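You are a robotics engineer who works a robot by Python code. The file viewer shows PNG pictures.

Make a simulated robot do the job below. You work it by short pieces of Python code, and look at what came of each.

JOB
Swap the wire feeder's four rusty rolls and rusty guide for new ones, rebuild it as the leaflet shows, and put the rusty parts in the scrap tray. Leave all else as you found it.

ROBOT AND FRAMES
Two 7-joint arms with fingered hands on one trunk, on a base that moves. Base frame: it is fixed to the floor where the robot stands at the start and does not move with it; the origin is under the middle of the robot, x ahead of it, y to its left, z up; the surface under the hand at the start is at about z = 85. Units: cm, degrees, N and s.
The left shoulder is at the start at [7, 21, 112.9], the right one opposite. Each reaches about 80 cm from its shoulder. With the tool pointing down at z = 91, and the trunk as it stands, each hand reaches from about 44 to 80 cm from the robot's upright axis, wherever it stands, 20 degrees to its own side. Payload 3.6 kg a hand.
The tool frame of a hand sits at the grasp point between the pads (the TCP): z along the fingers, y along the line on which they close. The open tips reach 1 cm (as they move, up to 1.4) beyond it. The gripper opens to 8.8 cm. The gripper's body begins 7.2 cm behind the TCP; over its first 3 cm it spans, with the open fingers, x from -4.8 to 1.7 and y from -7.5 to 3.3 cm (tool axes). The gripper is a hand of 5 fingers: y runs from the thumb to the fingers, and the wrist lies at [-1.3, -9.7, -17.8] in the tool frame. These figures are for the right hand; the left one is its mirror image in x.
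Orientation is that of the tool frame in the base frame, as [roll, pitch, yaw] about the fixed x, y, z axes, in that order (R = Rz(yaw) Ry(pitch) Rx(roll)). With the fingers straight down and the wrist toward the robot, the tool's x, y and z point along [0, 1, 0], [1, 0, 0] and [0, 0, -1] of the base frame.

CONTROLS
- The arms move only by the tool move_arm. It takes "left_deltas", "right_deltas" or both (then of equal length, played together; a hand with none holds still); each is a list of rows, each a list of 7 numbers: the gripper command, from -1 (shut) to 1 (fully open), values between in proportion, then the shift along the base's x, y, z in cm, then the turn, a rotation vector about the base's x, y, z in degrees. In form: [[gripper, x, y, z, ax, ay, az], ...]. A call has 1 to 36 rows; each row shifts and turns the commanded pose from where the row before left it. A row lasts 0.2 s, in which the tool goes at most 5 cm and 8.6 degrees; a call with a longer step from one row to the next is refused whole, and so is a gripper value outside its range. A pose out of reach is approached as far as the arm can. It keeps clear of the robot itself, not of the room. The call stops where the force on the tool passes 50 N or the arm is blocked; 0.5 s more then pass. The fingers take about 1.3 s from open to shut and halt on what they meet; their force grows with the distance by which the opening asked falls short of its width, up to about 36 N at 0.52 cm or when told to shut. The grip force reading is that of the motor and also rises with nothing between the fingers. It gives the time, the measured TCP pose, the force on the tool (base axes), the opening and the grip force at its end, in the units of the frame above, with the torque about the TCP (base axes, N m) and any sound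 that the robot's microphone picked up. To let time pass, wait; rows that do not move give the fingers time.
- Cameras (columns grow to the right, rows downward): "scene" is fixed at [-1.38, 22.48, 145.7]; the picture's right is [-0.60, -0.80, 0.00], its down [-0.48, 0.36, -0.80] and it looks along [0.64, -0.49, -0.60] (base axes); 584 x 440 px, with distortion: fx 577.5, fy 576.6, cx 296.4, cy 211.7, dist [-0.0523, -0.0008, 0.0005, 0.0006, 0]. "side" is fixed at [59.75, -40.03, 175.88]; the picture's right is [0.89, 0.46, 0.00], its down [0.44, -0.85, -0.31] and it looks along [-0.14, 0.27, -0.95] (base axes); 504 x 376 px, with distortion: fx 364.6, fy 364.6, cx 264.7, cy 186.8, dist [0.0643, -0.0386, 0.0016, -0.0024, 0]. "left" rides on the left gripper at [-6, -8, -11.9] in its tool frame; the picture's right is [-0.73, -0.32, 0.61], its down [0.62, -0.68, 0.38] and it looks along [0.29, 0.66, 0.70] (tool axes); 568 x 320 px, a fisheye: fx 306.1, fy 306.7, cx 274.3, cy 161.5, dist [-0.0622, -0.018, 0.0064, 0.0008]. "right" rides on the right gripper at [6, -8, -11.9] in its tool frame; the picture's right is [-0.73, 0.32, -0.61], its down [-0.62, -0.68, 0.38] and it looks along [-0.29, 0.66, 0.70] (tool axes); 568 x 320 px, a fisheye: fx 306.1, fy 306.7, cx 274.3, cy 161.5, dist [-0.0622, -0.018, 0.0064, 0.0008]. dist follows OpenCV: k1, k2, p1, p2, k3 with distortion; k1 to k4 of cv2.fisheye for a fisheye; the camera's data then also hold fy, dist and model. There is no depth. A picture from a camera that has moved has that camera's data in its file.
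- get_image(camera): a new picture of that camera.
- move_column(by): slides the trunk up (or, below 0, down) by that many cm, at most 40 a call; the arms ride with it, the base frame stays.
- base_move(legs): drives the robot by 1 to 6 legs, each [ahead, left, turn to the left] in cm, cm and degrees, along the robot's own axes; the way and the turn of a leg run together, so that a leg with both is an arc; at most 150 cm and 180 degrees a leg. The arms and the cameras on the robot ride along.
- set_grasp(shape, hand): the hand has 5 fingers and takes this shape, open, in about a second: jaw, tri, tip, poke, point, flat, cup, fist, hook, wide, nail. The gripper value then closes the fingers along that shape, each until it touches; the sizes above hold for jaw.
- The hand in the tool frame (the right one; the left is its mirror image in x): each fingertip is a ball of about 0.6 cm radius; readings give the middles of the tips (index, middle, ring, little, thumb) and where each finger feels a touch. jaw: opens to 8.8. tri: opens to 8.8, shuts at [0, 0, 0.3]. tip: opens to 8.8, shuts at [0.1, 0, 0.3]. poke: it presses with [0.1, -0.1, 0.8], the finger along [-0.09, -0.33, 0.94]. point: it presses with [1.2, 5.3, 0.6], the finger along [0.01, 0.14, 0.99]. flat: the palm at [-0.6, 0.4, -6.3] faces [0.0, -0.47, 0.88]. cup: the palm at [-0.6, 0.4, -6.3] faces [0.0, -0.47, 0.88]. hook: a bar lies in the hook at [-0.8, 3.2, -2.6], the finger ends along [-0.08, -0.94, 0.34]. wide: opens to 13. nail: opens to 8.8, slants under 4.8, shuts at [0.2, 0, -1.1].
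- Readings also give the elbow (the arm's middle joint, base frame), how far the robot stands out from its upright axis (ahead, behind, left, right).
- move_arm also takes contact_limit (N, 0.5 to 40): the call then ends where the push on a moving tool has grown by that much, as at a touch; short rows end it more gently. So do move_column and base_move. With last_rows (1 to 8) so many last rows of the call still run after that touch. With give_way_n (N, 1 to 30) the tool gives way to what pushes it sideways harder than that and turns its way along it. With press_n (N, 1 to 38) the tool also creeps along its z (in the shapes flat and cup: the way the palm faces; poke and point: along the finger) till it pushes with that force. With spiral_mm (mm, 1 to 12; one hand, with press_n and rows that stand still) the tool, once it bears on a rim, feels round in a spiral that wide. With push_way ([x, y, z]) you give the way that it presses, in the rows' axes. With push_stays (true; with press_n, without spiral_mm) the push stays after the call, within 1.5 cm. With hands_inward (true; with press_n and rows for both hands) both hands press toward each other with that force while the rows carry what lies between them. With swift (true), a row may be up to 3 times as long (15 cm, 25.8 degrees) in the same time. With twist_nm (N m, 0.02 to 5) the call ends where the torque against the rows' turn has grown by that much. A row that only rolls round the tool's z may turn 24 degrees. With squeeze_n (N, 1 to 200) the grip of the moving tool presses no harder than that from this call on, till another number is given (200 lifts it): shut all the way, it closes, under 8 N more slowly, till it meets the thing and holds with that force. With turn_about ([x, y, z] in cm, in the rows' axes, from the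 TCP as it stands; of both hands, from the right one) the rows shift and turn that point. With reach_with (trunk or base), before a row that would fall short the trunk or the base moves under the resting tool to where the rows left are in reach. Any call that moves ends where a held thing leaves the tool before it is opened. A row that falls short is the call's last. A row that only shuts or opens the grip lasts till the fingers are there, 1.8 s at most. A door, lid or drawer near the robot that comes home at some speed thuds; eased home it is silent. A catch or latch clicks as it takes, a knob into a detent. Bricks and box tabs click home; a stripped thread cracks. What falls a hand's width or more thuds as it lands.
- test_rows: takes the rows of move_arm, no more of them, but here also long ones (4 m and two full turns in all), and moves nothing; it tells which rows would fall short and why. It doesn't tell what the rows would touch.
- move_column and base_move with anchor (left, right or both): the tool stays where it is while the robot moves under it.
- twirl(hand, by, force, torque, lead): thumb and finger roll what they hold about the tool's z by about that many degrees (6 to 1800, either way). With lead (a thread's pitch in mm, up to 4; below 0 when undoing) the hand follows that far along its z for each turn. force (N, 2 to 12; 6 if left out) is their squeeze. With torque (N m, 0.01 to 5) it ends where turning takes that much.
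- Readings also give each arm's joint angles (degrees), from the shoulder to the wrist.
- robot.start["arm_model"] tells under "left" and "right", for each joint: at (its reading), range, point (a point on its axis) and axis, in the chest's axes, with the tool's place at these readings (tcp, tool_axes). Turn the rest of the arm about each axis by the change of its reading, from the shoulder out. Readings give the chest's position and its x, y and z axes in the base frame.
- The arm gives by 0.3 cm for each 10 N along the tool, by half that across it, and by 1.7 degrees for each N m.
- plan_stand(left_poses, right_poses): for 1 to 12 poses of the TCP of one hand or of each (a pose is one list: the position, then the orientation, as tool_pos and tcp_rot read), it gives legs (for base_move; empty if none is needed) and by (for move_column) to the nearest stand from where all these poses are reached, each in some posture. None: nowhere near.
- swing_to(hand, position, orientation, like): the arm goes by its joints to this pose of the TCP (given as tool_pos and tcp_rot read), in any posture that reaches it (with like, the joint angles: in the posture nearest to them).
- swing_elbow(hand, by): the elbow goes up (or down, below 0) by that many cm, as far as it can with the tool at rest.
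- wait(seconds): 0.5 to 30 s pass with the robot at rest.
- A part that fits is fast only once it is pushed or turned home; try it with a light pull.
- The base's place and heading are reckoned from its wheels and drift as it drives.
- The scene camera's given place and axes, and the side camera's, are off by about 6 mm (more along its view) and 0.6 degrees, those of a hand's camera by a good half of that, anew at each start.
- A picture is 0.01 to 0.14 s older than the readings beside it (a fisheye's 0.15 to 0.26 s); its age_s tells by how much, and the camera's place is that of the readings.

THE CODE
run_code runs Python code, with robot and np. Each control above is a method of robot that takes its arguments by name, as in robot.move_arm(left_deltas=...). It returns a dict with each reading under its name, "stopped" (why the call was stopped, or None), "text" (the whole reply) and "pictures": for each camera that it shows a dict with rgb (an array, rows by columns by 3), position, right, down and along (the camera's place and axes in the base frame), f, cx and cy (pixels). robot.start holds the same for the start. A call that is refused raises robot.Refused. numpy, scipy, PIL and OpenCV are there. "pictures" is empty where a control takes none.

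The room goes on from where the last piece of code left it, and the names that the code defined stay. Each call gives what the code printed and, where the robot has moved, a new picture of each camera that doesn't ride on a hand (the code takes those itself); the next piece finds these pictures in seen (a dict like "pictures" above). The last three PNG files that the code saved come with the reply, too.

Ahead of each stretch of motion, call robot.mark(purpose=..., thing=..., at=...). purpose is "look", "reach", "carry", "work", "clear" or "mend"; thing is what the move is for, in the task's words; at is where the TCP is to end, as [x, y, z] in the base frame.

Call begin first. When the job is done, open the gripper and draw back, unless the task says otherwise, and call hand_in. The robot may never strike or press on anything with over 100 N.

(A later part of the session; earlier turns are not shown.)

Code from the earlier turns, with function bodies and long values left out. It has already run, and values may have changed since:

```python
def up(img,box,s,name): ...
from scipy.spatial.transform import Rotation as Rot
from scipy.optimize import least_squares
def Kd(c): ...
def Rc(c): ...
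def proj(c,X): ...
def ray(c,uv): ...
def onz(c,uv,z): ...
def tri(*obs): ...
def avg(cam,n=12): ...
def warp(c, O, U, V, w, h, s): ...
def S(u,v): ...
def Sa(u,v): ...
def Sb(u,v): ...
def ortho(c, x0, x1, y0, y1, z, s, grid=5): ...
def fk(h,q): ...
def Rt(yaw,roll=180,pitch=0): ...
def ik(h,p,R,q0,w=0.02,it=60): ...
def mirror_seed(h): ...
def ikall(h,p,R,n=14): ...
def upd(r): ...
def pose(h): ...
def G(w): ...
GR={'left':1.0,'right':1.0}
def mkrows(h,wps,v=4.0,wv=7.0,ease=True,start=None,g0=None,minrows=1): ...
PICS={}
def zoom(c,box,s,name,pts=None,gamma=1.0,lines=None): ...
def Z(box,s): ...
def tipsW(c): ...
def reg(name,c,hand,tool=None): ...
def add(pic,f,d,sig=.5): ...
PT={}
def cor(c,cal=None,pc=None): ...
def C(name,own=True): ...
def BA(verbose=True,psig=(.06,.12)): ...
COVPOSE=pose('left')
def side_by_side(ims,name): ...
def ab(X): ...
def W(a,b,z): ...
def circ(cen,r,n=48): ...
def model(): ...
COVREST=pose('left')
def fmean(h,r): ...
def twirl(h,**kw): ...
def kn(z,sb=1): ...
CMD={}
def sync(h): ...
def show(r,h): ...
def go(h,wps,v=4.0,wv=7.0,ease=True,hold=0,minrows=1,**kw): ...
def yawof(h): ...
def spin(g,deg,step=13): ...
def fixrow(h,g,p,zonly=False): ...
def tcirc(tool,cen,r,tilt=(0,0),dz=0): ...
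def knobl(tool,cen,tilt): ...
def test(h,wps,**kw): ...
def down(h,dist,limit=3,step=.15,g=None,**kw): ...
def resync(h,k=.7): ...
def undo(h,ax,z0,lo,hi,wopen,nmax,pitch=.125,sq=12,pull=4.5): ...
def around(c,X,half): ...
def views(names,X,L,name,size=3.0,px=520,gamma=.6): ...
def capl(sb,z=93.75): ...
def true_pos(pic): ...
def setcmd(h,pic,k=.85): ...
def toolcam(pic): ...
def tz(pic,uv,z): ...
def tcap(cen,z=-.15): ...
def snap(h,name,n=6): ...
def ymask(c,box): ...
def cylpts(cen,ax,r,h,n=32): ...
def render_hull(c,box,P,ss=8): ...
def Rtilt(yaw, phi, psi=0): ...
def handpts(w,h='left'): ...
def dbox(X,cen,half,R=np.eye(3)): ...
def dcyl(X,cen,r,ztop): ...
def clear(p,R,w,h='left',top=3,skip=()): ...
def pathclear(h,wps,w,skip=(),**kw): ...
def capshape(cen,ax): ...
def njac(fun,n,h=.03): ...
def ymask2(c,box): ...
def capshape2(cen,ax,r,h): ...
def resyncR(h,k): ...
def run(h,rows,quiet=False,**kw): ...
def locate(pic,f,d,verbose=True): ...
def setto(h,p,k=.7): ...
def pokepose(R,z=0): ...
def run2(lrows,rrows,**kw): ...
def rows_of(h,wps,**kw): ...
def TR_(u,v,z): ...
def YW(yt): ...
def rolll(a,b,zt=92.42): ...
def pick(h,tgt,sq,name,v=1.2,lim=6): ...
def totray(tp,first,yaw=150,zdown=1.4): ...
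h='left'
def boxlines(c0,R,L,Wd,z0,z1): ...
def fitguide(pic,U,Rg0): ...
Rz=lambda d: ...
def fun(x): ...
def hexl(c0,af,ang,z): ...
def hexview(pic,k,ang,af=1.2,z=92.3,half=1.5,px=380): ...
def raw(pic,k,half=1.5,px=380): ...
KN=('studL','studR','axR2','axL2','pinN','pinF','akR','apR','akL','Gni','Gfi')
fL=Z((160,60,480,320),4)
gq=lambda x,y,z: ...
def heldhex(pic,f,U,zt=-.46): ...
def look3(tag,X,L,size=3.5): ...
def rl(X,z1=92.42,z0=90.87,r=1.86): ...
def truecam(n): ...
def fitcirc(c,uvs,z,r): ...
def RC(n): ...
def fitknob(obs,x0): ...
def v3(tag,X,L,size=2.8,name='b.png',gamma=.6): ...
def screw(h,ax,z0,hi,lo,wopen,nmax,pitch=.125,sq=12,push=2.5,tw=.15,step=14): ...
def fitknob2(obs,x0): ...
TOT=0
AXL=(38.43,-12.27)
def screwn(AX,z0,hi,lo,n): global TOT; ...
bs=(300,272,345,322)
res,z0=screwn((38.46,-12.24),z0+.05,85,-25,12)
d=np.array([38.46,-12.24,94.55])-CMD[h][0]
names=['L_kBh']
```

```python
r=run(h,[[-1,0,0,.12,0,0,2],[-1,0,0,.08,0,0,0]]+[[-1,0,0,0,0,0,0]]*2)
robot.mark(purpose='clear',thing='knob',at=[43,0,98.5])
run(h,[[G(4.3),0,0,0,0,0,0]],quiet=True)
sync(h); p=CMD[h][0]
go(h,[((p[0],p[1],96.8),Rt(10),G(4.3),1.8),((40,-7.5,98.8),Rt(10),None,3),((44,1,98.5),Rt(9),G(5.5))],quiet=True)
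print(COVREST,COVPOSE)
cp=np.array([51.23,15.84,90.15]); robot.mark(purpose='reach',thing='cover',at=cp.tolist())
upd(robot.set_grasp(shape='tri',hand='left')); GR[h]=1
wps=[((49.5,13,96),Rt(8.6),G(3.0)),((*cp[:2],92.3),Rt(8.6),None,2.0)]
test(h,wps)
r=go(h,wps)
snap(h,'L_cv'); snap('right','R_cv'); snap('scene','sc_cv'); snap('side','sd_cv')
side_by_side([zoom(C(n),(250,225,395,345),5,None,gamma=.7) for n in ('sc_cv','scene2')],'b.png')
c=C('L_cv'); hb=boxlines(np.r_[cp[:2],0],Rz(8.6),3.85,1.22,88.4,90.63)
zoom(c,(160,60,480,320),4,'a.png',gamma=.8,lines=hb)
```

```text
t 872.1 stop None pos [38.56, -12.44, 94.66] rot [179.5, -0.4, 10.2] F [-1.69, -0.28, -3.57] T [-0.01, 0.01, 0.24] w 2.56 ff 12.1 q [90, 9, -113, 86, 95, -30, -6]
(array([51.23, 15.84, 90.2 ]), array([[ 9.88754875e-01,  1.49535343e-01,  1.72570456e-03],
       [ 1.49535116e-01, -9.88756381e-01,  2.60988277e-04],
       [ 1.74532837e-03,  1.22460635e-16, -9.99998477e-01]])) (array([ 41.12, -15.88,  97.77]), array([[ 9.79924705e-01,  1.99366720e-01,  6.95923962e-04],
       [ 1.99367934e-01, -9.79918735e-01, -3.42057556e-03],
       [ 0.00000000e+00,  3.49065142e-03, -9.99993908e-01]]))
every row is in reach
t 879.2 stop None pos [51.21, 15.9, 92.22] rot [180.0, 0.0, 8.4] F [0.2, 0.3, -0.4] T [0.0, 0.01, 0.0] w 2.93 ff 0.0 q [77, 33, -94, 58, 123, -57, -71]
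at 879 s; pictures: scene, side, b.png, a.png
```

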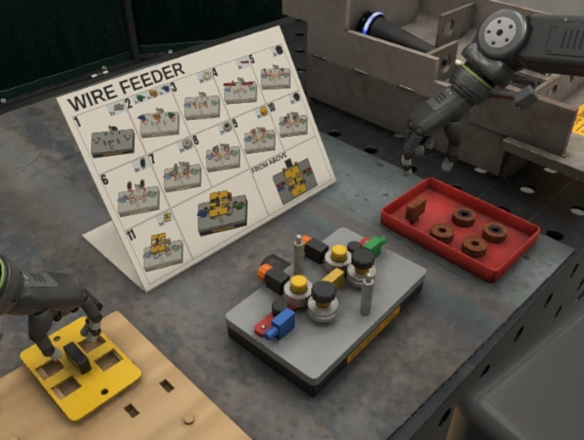

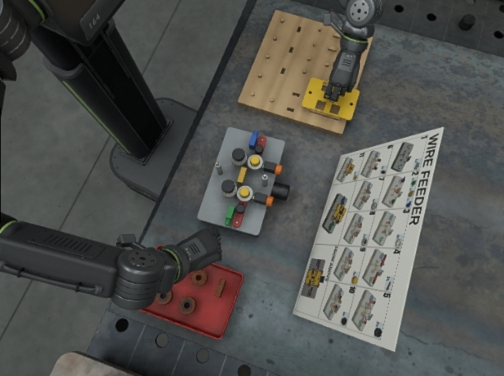

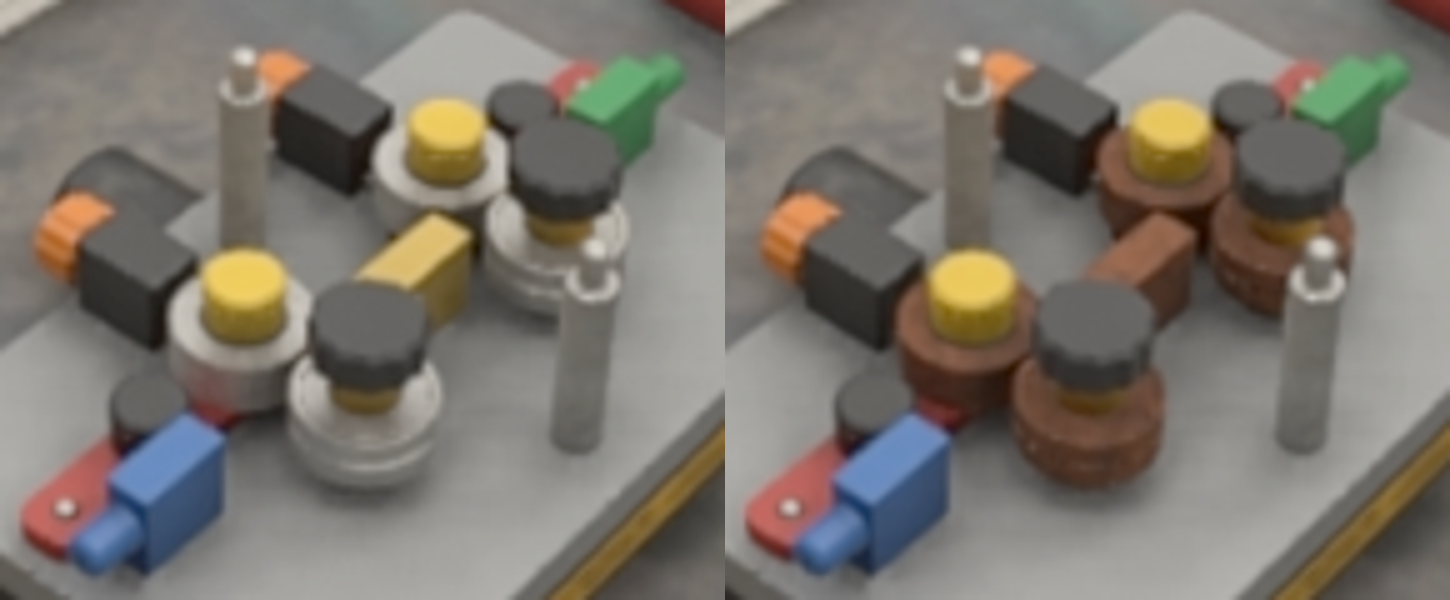

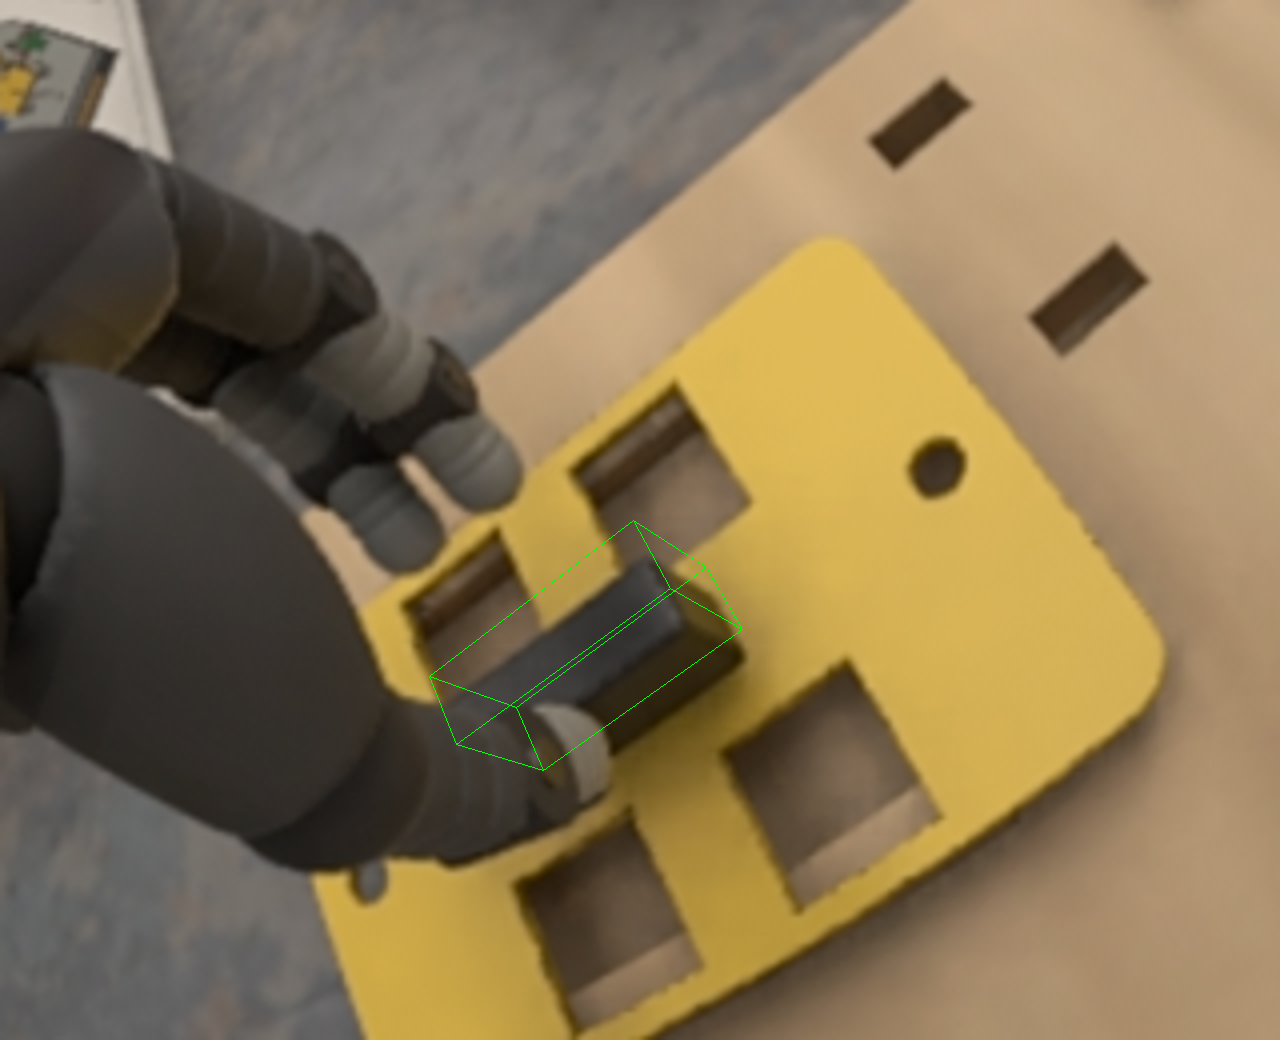

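```python
for k in ('NLnl','NLnr','NLfl','NLfr','NRnr','NRnl','NRfr','FRnr','FRfr','FLfl','FLfr','FLnr','FLnl','Hnl','Hnr','Hfl'): print(k,np.round(ab(PT[k])[0],2),end='; ')
def fitcover(c,f,obs,x0,free_tilt=False):
    def fun(x):
        R=Rot.from_euler('xyz',[x[4],x[5],x[3]],degrees=True).as_matrix()
        X=np.array([x[:3]+R@np.array(m) for m,_ in obs]); U=np.array([f(*u) for _,u in obs])
        return np.r_[((proj(c,X)-U)/.5).ravel(),x[4:6]/(2 if free_tilt else .2),(x[2]-x0[2])/.3]
    s=least_squares(fun,np.r_[x0,0,0]); print(s.x.round(2),(s.fun[:-3]*.5).round(1)); return s.x
A1,A2,B1,B2=.85,3.15,1.6,4.3
obs=[((-5.8,0,0),(937,467)),((5.8,0,0),(368,882)),((-A2,-B2,0),(676,379)),((-A1,-B2,0),(567,470)),((-A2,-B1,0),(753,501)),((A1,-B2,0),(498,527)),((A2,-B2,0),(400,606)),
((-A2,B1,0),(848,656)),((-A1,B1,0),(720,751)),((-A2,B2,0),(944,818)),((-A1,B2,0),(798,914)),((A1,B1,0),(631,808)),((A2,B1,0),(513,885)),((A1,B2,0),(705,968)),((A2,B2,0),(573,1036))]
x=fitcover(c,fL,obs,[51.2,16.2,88.4,8.6]); print(pose(h)[0],CMD[h][0])
```

```text
NLnl [-3.15  4.27 95.99]; NLnr [-3.16  1.51 96.04]; NLfl [-0.84  4.27 96.  ]; NLfr [-0.87  1.59 96.07]; NRnr [-3.16 -4.26 96.03]; NRnl [-3.14 -1.54 95.98]; NRfr [-0.83 -4.27 95.99]; FRnr [ 0.84 -4.2  96.09]; FRfr [ 3.17 -4.25 96.07]; FLfl [ 3.15  4.31 96.06]; FLfr [ 3.13  1.62 96.12]; FLnr [ 0.87  1.55 95.94]; FLnl [ 0.84  4.27 95.97]; Hnl [-1.98  0.66 98.26]; Hnr [-1.88 -0.58 98.21]; Hfl [ 1.9   0.6  98.14]; [51.32 16.25 88.22  8.97  0.16 -0.16] [ 0.4 -0.8 -0.1 -0.9 -0.6  0.5  0.7 -0.8 -1.1 -0.6 -0.4 -0.   0.5 -0.9
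  0.3  1.4  0.3  0.7 -1.  -0.3  0.7 -1.3 -0.2  1.8  0.5  0.8 -0.8  0.1
  0.8  0.2]
[51.21 15.9  92.22] [51.224 15.858 92.276]
at 879 s; pictures: none, as the robot has not moved
```

```python
tg=np.array([51.33,16.2,89.75])
r=go(h,[((*tg[:2],91.4),Rt(9.1),None,1.0)],ease=False,quiet=True)
r=pick(h,tg,14,'L_cv1',lim=5)
if not r['stopped']:
    robot.mark(purpose='carry',thing='cover',at=[41.25,-15.9,97.5])
    r=run(h,[[-1,0,0,x_,0,0,0] for x_ in (.3,.6,.9,1.2)]); print(r['left_fingertips'],r.get('left_touch'))
    snap(h,'L_cv2')
    side_by_side([zoom(C(n),(220,100,460,320),3,None,gamma=.8) for n in ('L_cv1','L_cv2')],'a.png')
```

```text
t 881.5 stop None pos [51.48, 16.1, 89.8] rot [-180.0, 0.1, 9.0] F [0.6, -0.1, -0.2] T [-0.02, -0.02, 0.0] w 2.92 ff 0.1 q [74, 31, -93, 54, 123, -56, -74]
t 883.0 stop None pos [51.5, 16.13, 89.76] rot [-180.0, 0.1, 9.0] F [-0.13, -0.05, 0.09] T [-0.03, 0.0, -0.01] w 0.96 ff 13.8 q [74, 31, -93, 54, 123, -56, -74]
[[-0.77, 0.98, 0.32], [0.8, 0.96, 0.27], [2.16, -0.53, -5.06], [3.05, -0.55, -5.46], [0.01, -1.07, 0.22]] [[-0.67, 0.71, 0.36], [0.75, 0.74, 0.25], None, None, [0.04, -0.73, 0.14]]
t 884.4 stop None pos [51.33, 16.22, 92.78] rot [-180.0, 0.0, 9.0] F [-0.4, 0.3, -0.8] T [0.0, -0.01, 0.0] w 0.78 ff 14.1 q [78, 34, -95, 58, 123, -57, -71]
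[[-0.77, 0.98, 0.32], [0.7, 1.03, 0.3], [2.16, -0.54, -5.51], [3.12, -0.57, -5.91], [0.01, -1.07, 0.22]] [[-0.65, 0.58, 0.33], [0.69, 0.72, 0.29], None, None, [0.01, -0.79, 0.13]]
at 884 s; pictures: scene, side, a.png
```

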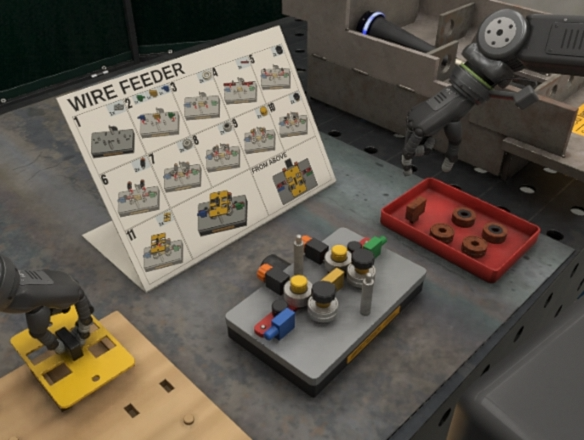

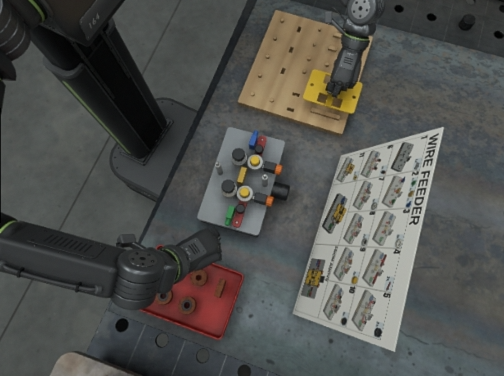

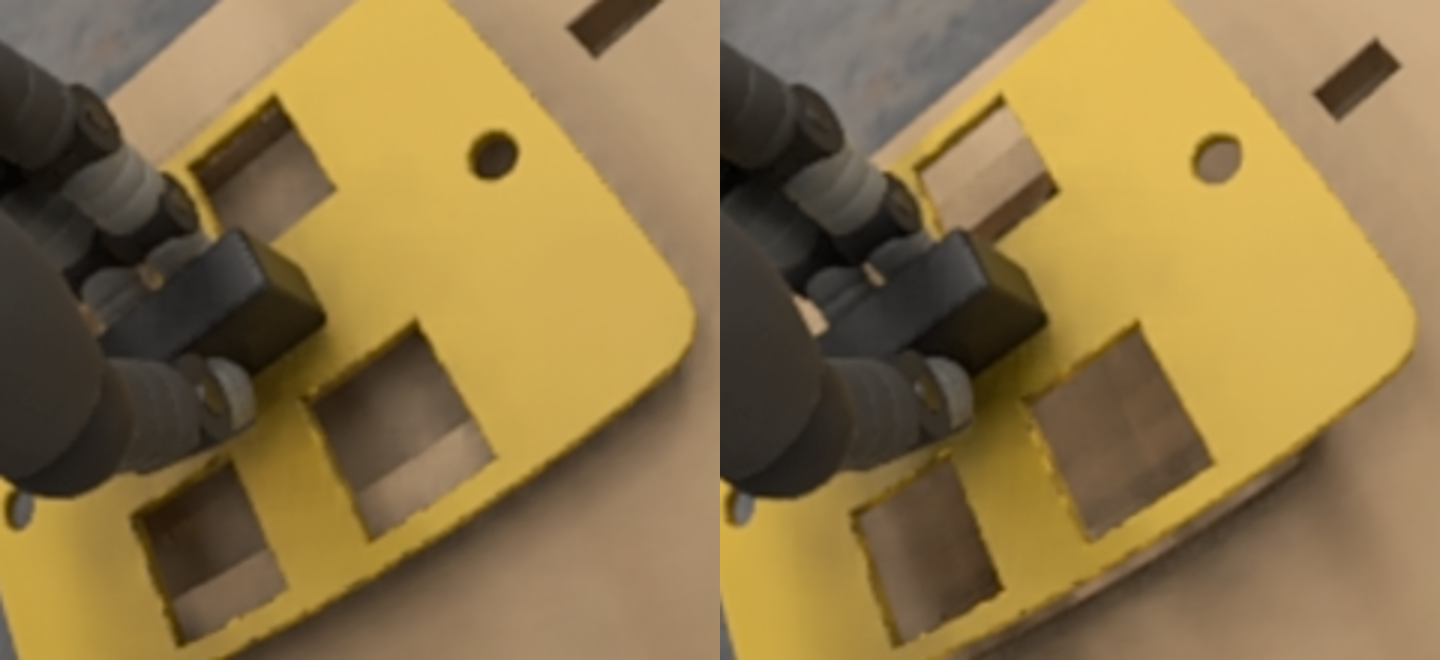

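```python
FCm=(PT['pinN']+PT['pinF'])/2; yawp=np.degrees(np.arctan2(*(PT['pinF']-PT['pinN'])[1::-1])); print(FCm,yawp)
wps=[((50,13.5,97),Rt(9.3)),((45,1,101),Rt(10.8)),((FCm[0]+.5,FCm[1]+2.2,101.0),Rt(yawp),None,2.8),((FCm[0]+.05,FCm[1],99.25),None,None,1.0)]
test(h,wps)
r=go(h,wps); print(r.get('left_touch'))
snap(h,'L_cvd'); snap('right','R_cvd'); snap('scene','sc_cvd'); snap('side','sd_cvd')
zoom(C('L_cvd'),(160,60,480,320),4,'a.png',gamma=.8,pts=[PT[k] for k in KN])
zoom(C('sc_cvd'),(270,205,400,315),8,'c.png',gamma=.8,pts=[PT[k] for k in ('pinN','pinF')])
side_by_side([zoom(RC('R_cvd'),(140,0,300,110),5,None,gamma=.8,pts=[PT[k] for k in ('pinN','pinF')]),zoom(C('sd_cvd'),(205,140,285,215),8,None,gamma=.8,pts=[PT[k] for k in ('pinN','pinF')])],'b.png')
```

```text
[ 41.27462555 -15.92989201  96.72910585] 11.681273202013607
every row is in reach
t 887.9 stop None pos [41.13, -15.92, 99.21] rot [-179.9, 0.1, 11.4] F [-0.2, 1.0, -1.6] T [-0.01, 0.02, -0.01] w 0.77 ff 13.8 q [93, 3, -108, 76, 105, -37, -12]
[[-0.69, 0.63, 0.37], [0.74, 0.66, 0.3], None, None, [-0.13, -0.84, 0.2]]
at 888 s; pictures: scene, side, a.png, c.png, b.png
```

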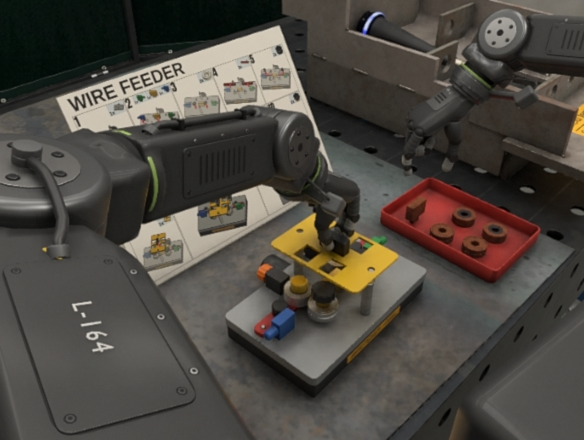

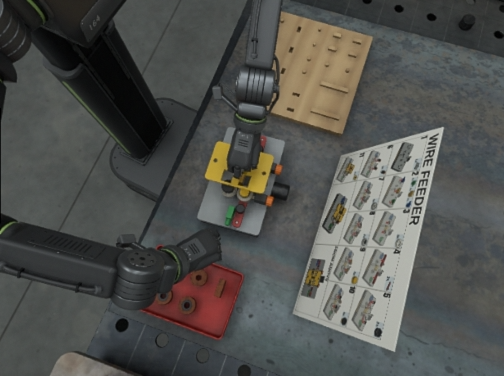

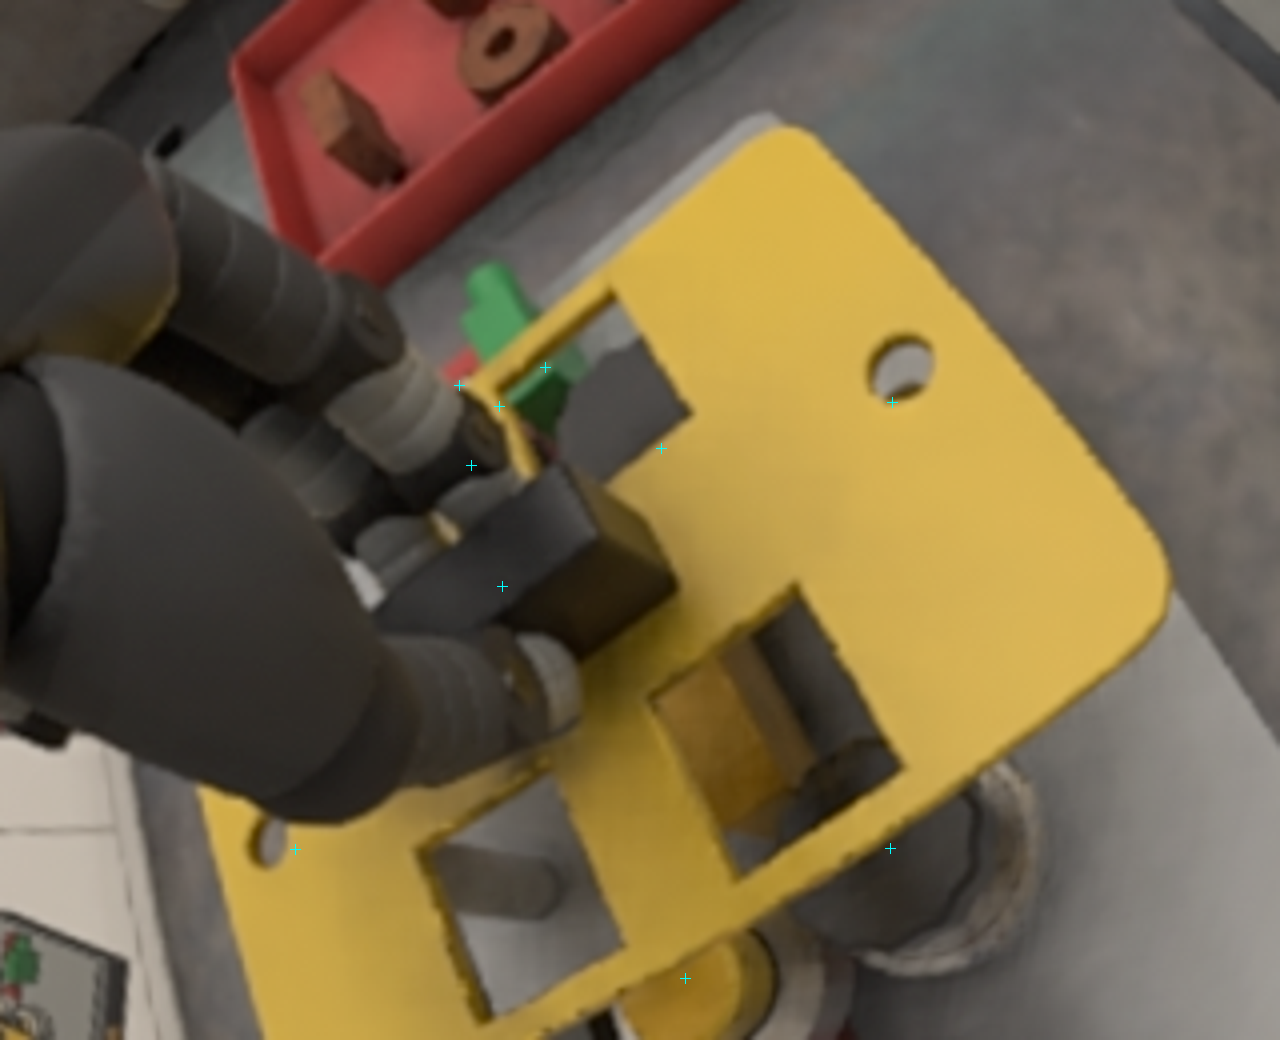

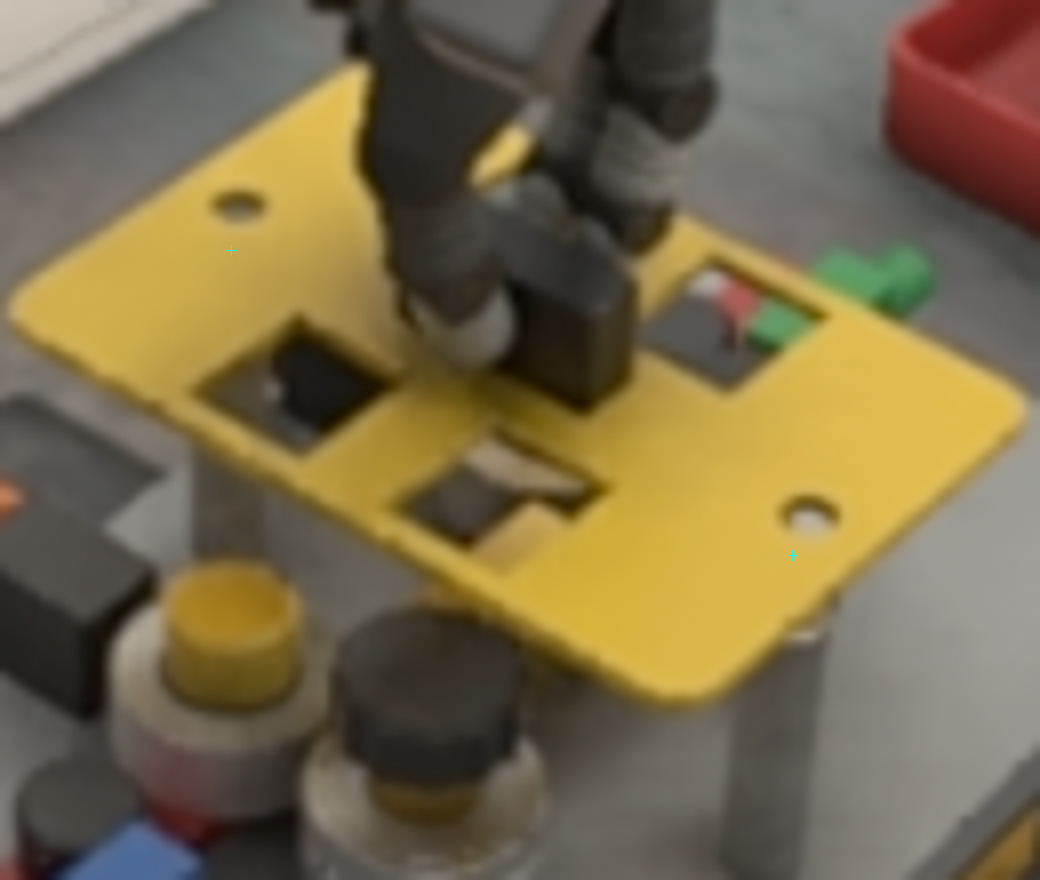

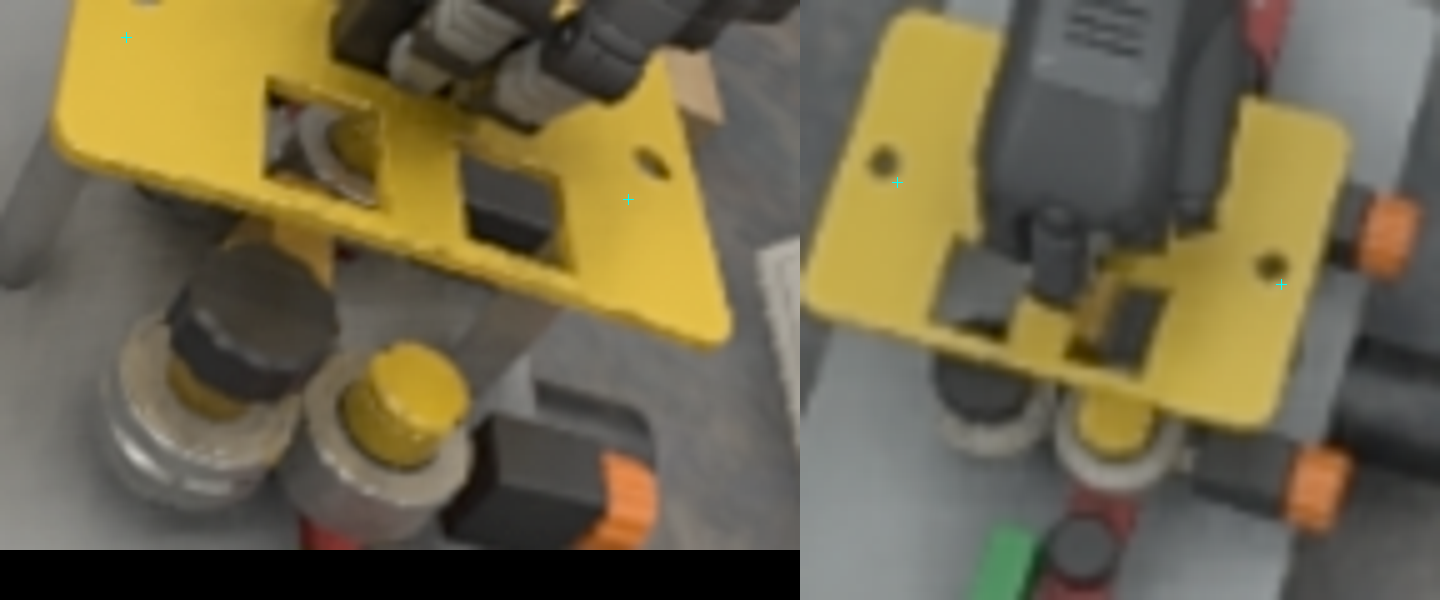

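```python
fS=Z((270,205,400,315),8); fR=Z((140,0,300,110),5); fD=Z((205,140,285,215),8)
OB=[(C('sc_cvd'),fS,[((-5.8,0,0),(811,514)),((5.8,0,0),(238,206)),((A2,B1,0),(300,314)),((A2,B2,0),(190,392)),((A1,B1,0),(401,385)),((A1,B2,0),(301,458)),((-A1,B1,0),(497,425)),((-A1,B2,0),(388,508)),((-A2,B1,0),(611,490)),((-A2,-B2,0),(833,319)),((-A1,-B2,0),(716,255)),((-A2,-B1,0),(730,389))]),
(RC('R_cvd'),fR,[((5.8,0,0),(651,162)),((-A2,-B1,0),(266,74)),((-A2,-B2,0),(262,179)),((-A1,-B2,0),(382,213)),((A1,-B2,0),(467,241)),((A2,-B2,0),(578,272))]),
(C('sd_cvd'),fD,[((-5.8,0,0),(83,161)),((5.8,0,0),(472,266))])]
def fun(x):
    R=Rot.from_euler('xyz',[x[4],x[5],x[3]],degrees=True).as_matrix(); o=[]
    for c,f,obs in OB:
        X=np.array([x[:3]+R@np.array(m) for m,_ in obs]); U=np.array([f(*u) for _,u in obs]); o.append(((proj(c,X)-U)/.4).ravel())
    return np.r_[np.concatenate(o),x[4:6]/2]
s=least_squares(fun,[41.2,-15.9,97.7,11.6,0,0]); x=s.x; print(x.round(2),(s.fun*.4).round(1))
R=Rot.from_euler('xyz',[x[4],x[5],x[3]],degrees=True).as_matrix()
print('near',(x[:3]+R@[-5.8,0,0]-PT['pinN']).round(2),'far',(x[:3]+R@[5.8,0,0]-PT['pinF']).round(2))
# reference: the same fit on the cover as it sat at the start
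views(['scene','side'],W(0,0,96),[np.array([W(a,b,96.03) for a,b in [(-A2,B1),(-A1,B1),(-A1,B2),(-A2,B2),(-A2,B1)]]),np.array([W(a,b,96.03) for a,b in [(A2,-B1),(A1,-B1),(A1,-B2),(A2,-B2),(A2,-B1)]])],'a.png',size=9,px=700,gamma=.8)
```

```text
[ 40.99 -15.9   97.84  11.64   1.01  -0.26] [-0.2  0.   0.3 -0.2 -0.1  0.3 -0.1  0.3  1.1 -1.  -0.2  0.1 -0.5 -0.2
 -0.5 -0.1 -0.2 -0.2 -0.5 -0.8 -0.1 -0.1  0.2  0.3 -0.2 -0.4 -0.4  0.8
  0.2 -0.   0.1 -0.1 -0.1 -0.6 -1.   0.1  0.2  0.3  0.2 -0.   0.2 -0.1]
near [-0.29  0.03  1.07] far [-0.27  0.03  1.16]
at 888 s; pictures: a.png
```

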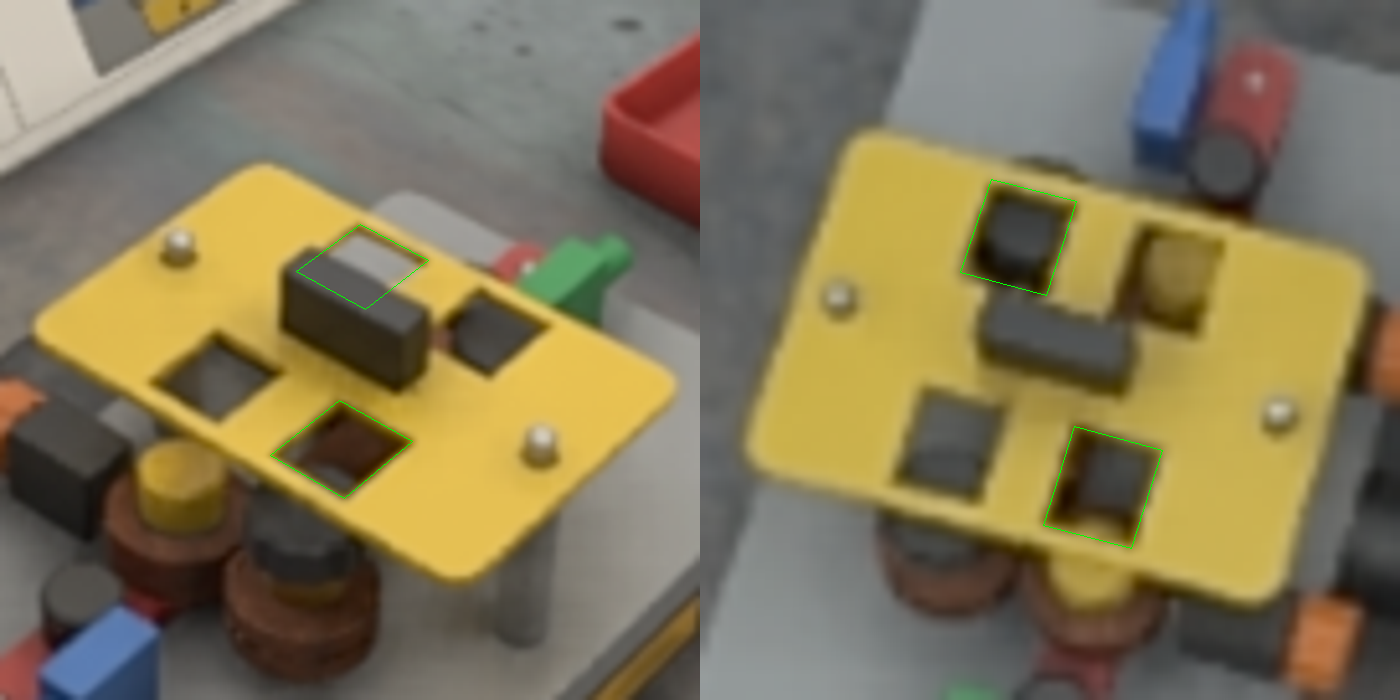

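```python
robot.mark(purpose='work',thing='cover',at=[41.35,-15.93,97.5])
rows=[[-1,.17,0,-.12,-.4,-.08,0],[-1,.08,-.01,-.18,-.3,-.05,0]]+[[-1,0,0,-.15,0,0,0]]*5+[[-1,0,0,-.2,0,0,0]]*3+[[-1,0,0,-.12,0,0,0]]*3
r=run(h,rows,contact_limit=4); print(r.get('left_touch'))
snap(h,'L_cve'); snap('right','R_cve'); snap('scene','sc_cve'); snap('side','sd_cve')
CL=[np.array([W(a,b,96.03) for a,b in [(-A2,B1),(-A1,B1),(-A1,B2),(-A2,B2),(-A2,B1)]]),np.array([W(a,b,96.03) for a,b in [(A2,B1),(A1,B1),(A1,B2),(A2,B2),(A2,B1)]]),np.array([W(a,b,96.03) for a,b in [(-A2,-B1),(-A1,-B1),(-A1,-B2),(-A2,-B2),(-A2,-B1)]])]
views(['sc_cve','scene'],W(0,0,96),CL,'a.png',size=9,px=700,gamma=.8)
zoom(C('L_cve'),(160,60,480,320),4,'b.png',gamma=.8)
```

```text
t 890.8 stop None pos [41.45, -16.02, 97.41] rot [179.4, 0.3, 11.4] F [-0.1, 1.1, 0.4] T [0.04, 0.04, -0.02] w 0.82 ff 14.7 q [90, 2, -108, 74, 104, -36, -13]
[[-0.66, 0.63, 0.38], [0.72, 0.59, 0.29], None, None, [-0.13, -0.82, 0.34]]
at 891 s; pictures: scene, side, a.png, b.png
```

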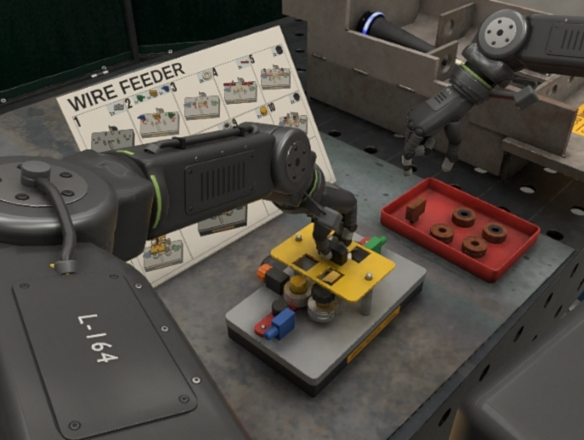

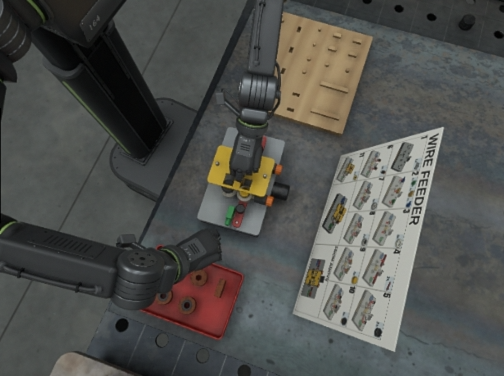

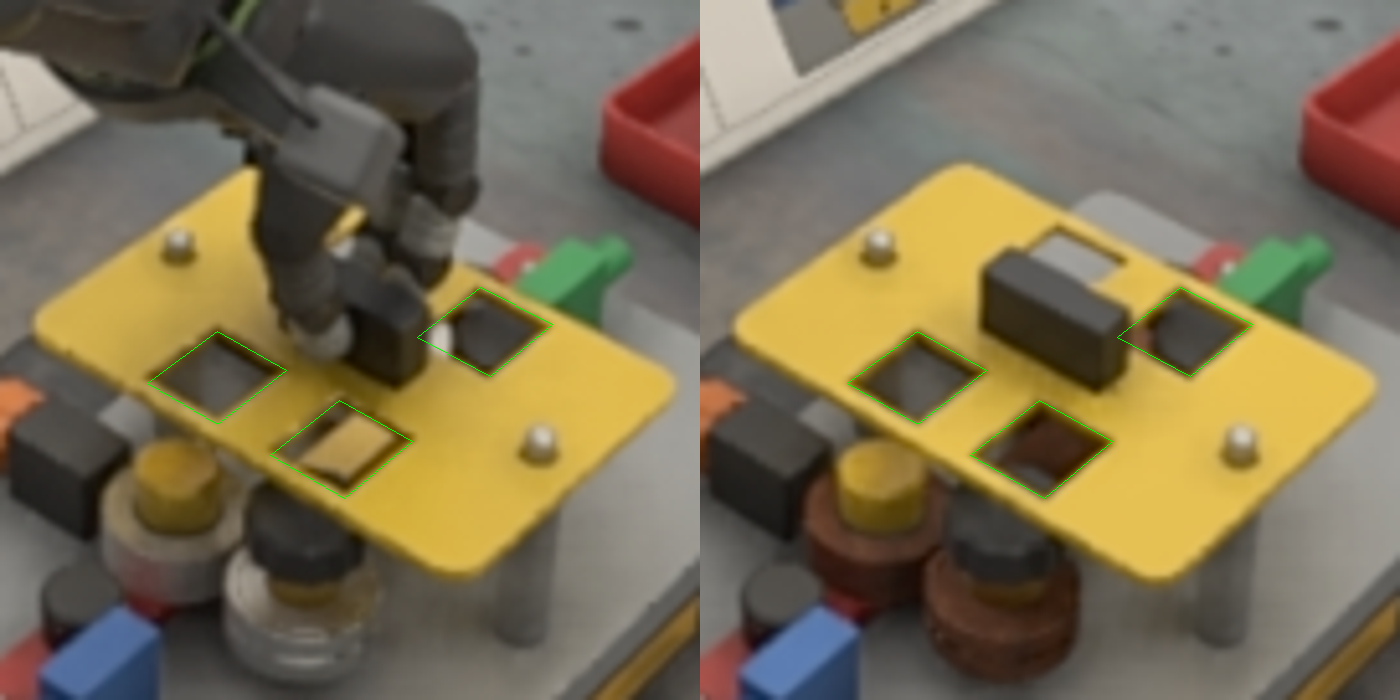

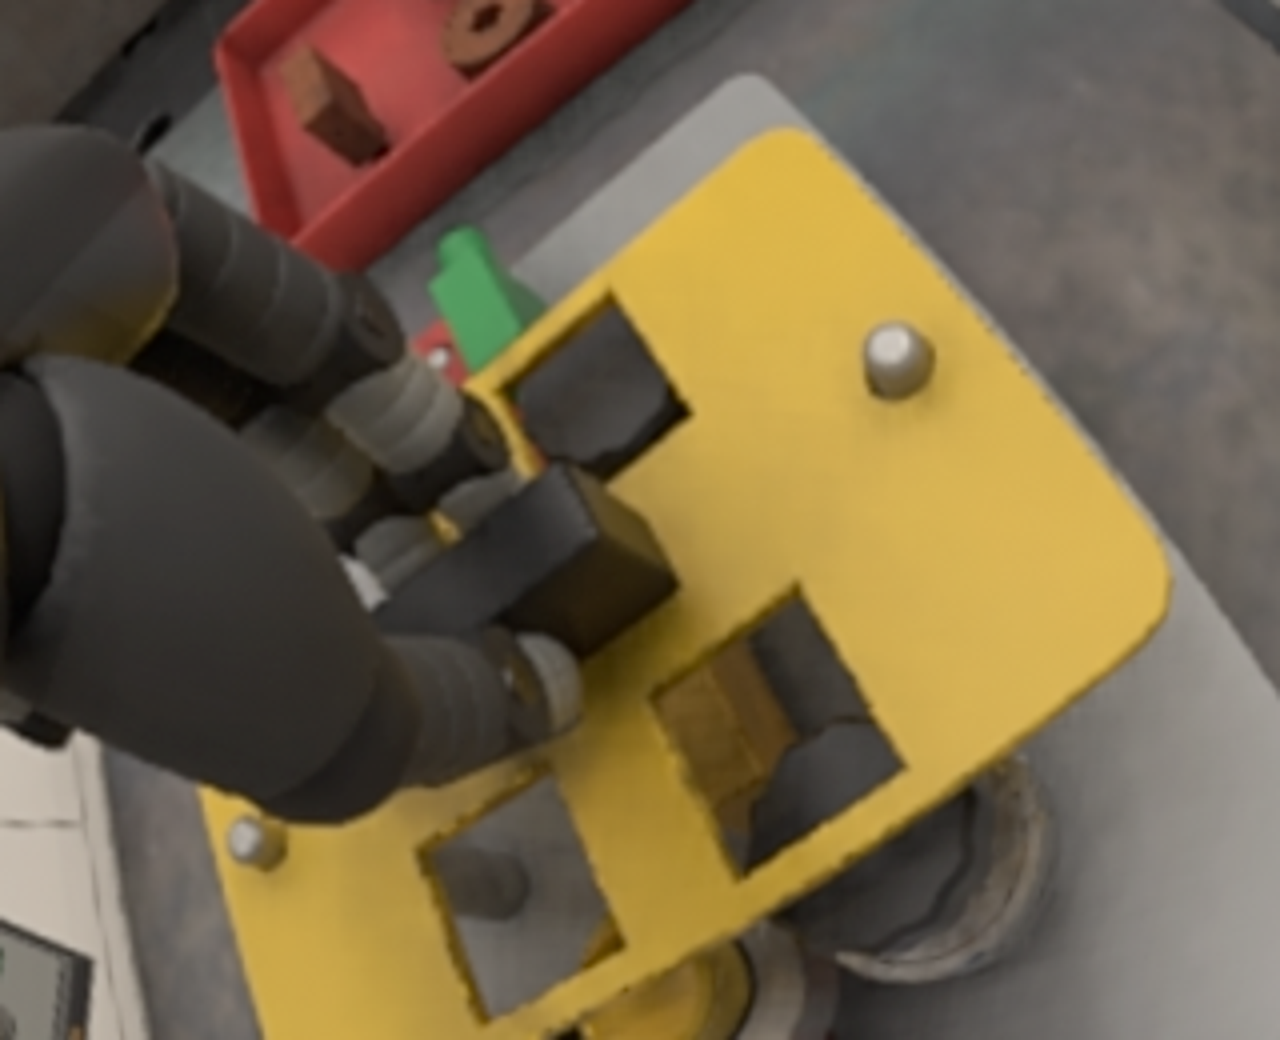

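```python
r=run(h,[[-1,0,0,-.08,0,0,0]]*4,contact_limit=6)
robot.mark(purpose='clear',thing='cover',at=[38,12,106])
run(h,[[G(3.2),0,0,0,0,0,0]],quiet=True)
sync(h); p=CMD[h][0]
wps=[((p[0],p[1],100.6),Rt(11.5),G(3.4),1.8),((40.5,-10,104),Rt(15),G(6)),((39,8,106),Rt(25),1),((38.5,19,106),Rt(30),1)]
test(h,wps)
r=go(h,wps)
snap(h,'L_end'); snap('right','R_end'); snap('scene','sc_end'); snap('side','sd_end')
side_by_side([zoom(C(n),(215,190,435,400),3.5,None,gamma=.7) for n in ('sc_end','scene')],'a.png')
side_by_side([zoom(C(n),(125,0,455,350),2.3,None,gamma=.8) for n in ('sd_end','side')],'b.png')
zoom(PICS['R_end'],(0,0,568,320),2.4,'c.png',gamma=.7)
```

```text
t 891.7 stop None pos [41.43, -16.01, 97.36] rot [179.2, 0.3, 11.4] F [0.3, 1.0, 4.0] T [-0.05, 0.01, -0.03] w 0.82 ff 14.4 q [90, 2, -108, 74, 104, -36, -13]
every row is in reach
t 897.6 stop None pos [38.63, 19.02, 105.71] rot [-179.9, 0.1, 30.0] F [-0.1, -1.0, -0.2] T [-0.01, 0.01, 0.01] w 7.98 ff 0.0 q [110, 64, -116, 114, 106, -44, -17]
at 900 s; pictures: scene, side, a.png, b.png, c.png
```

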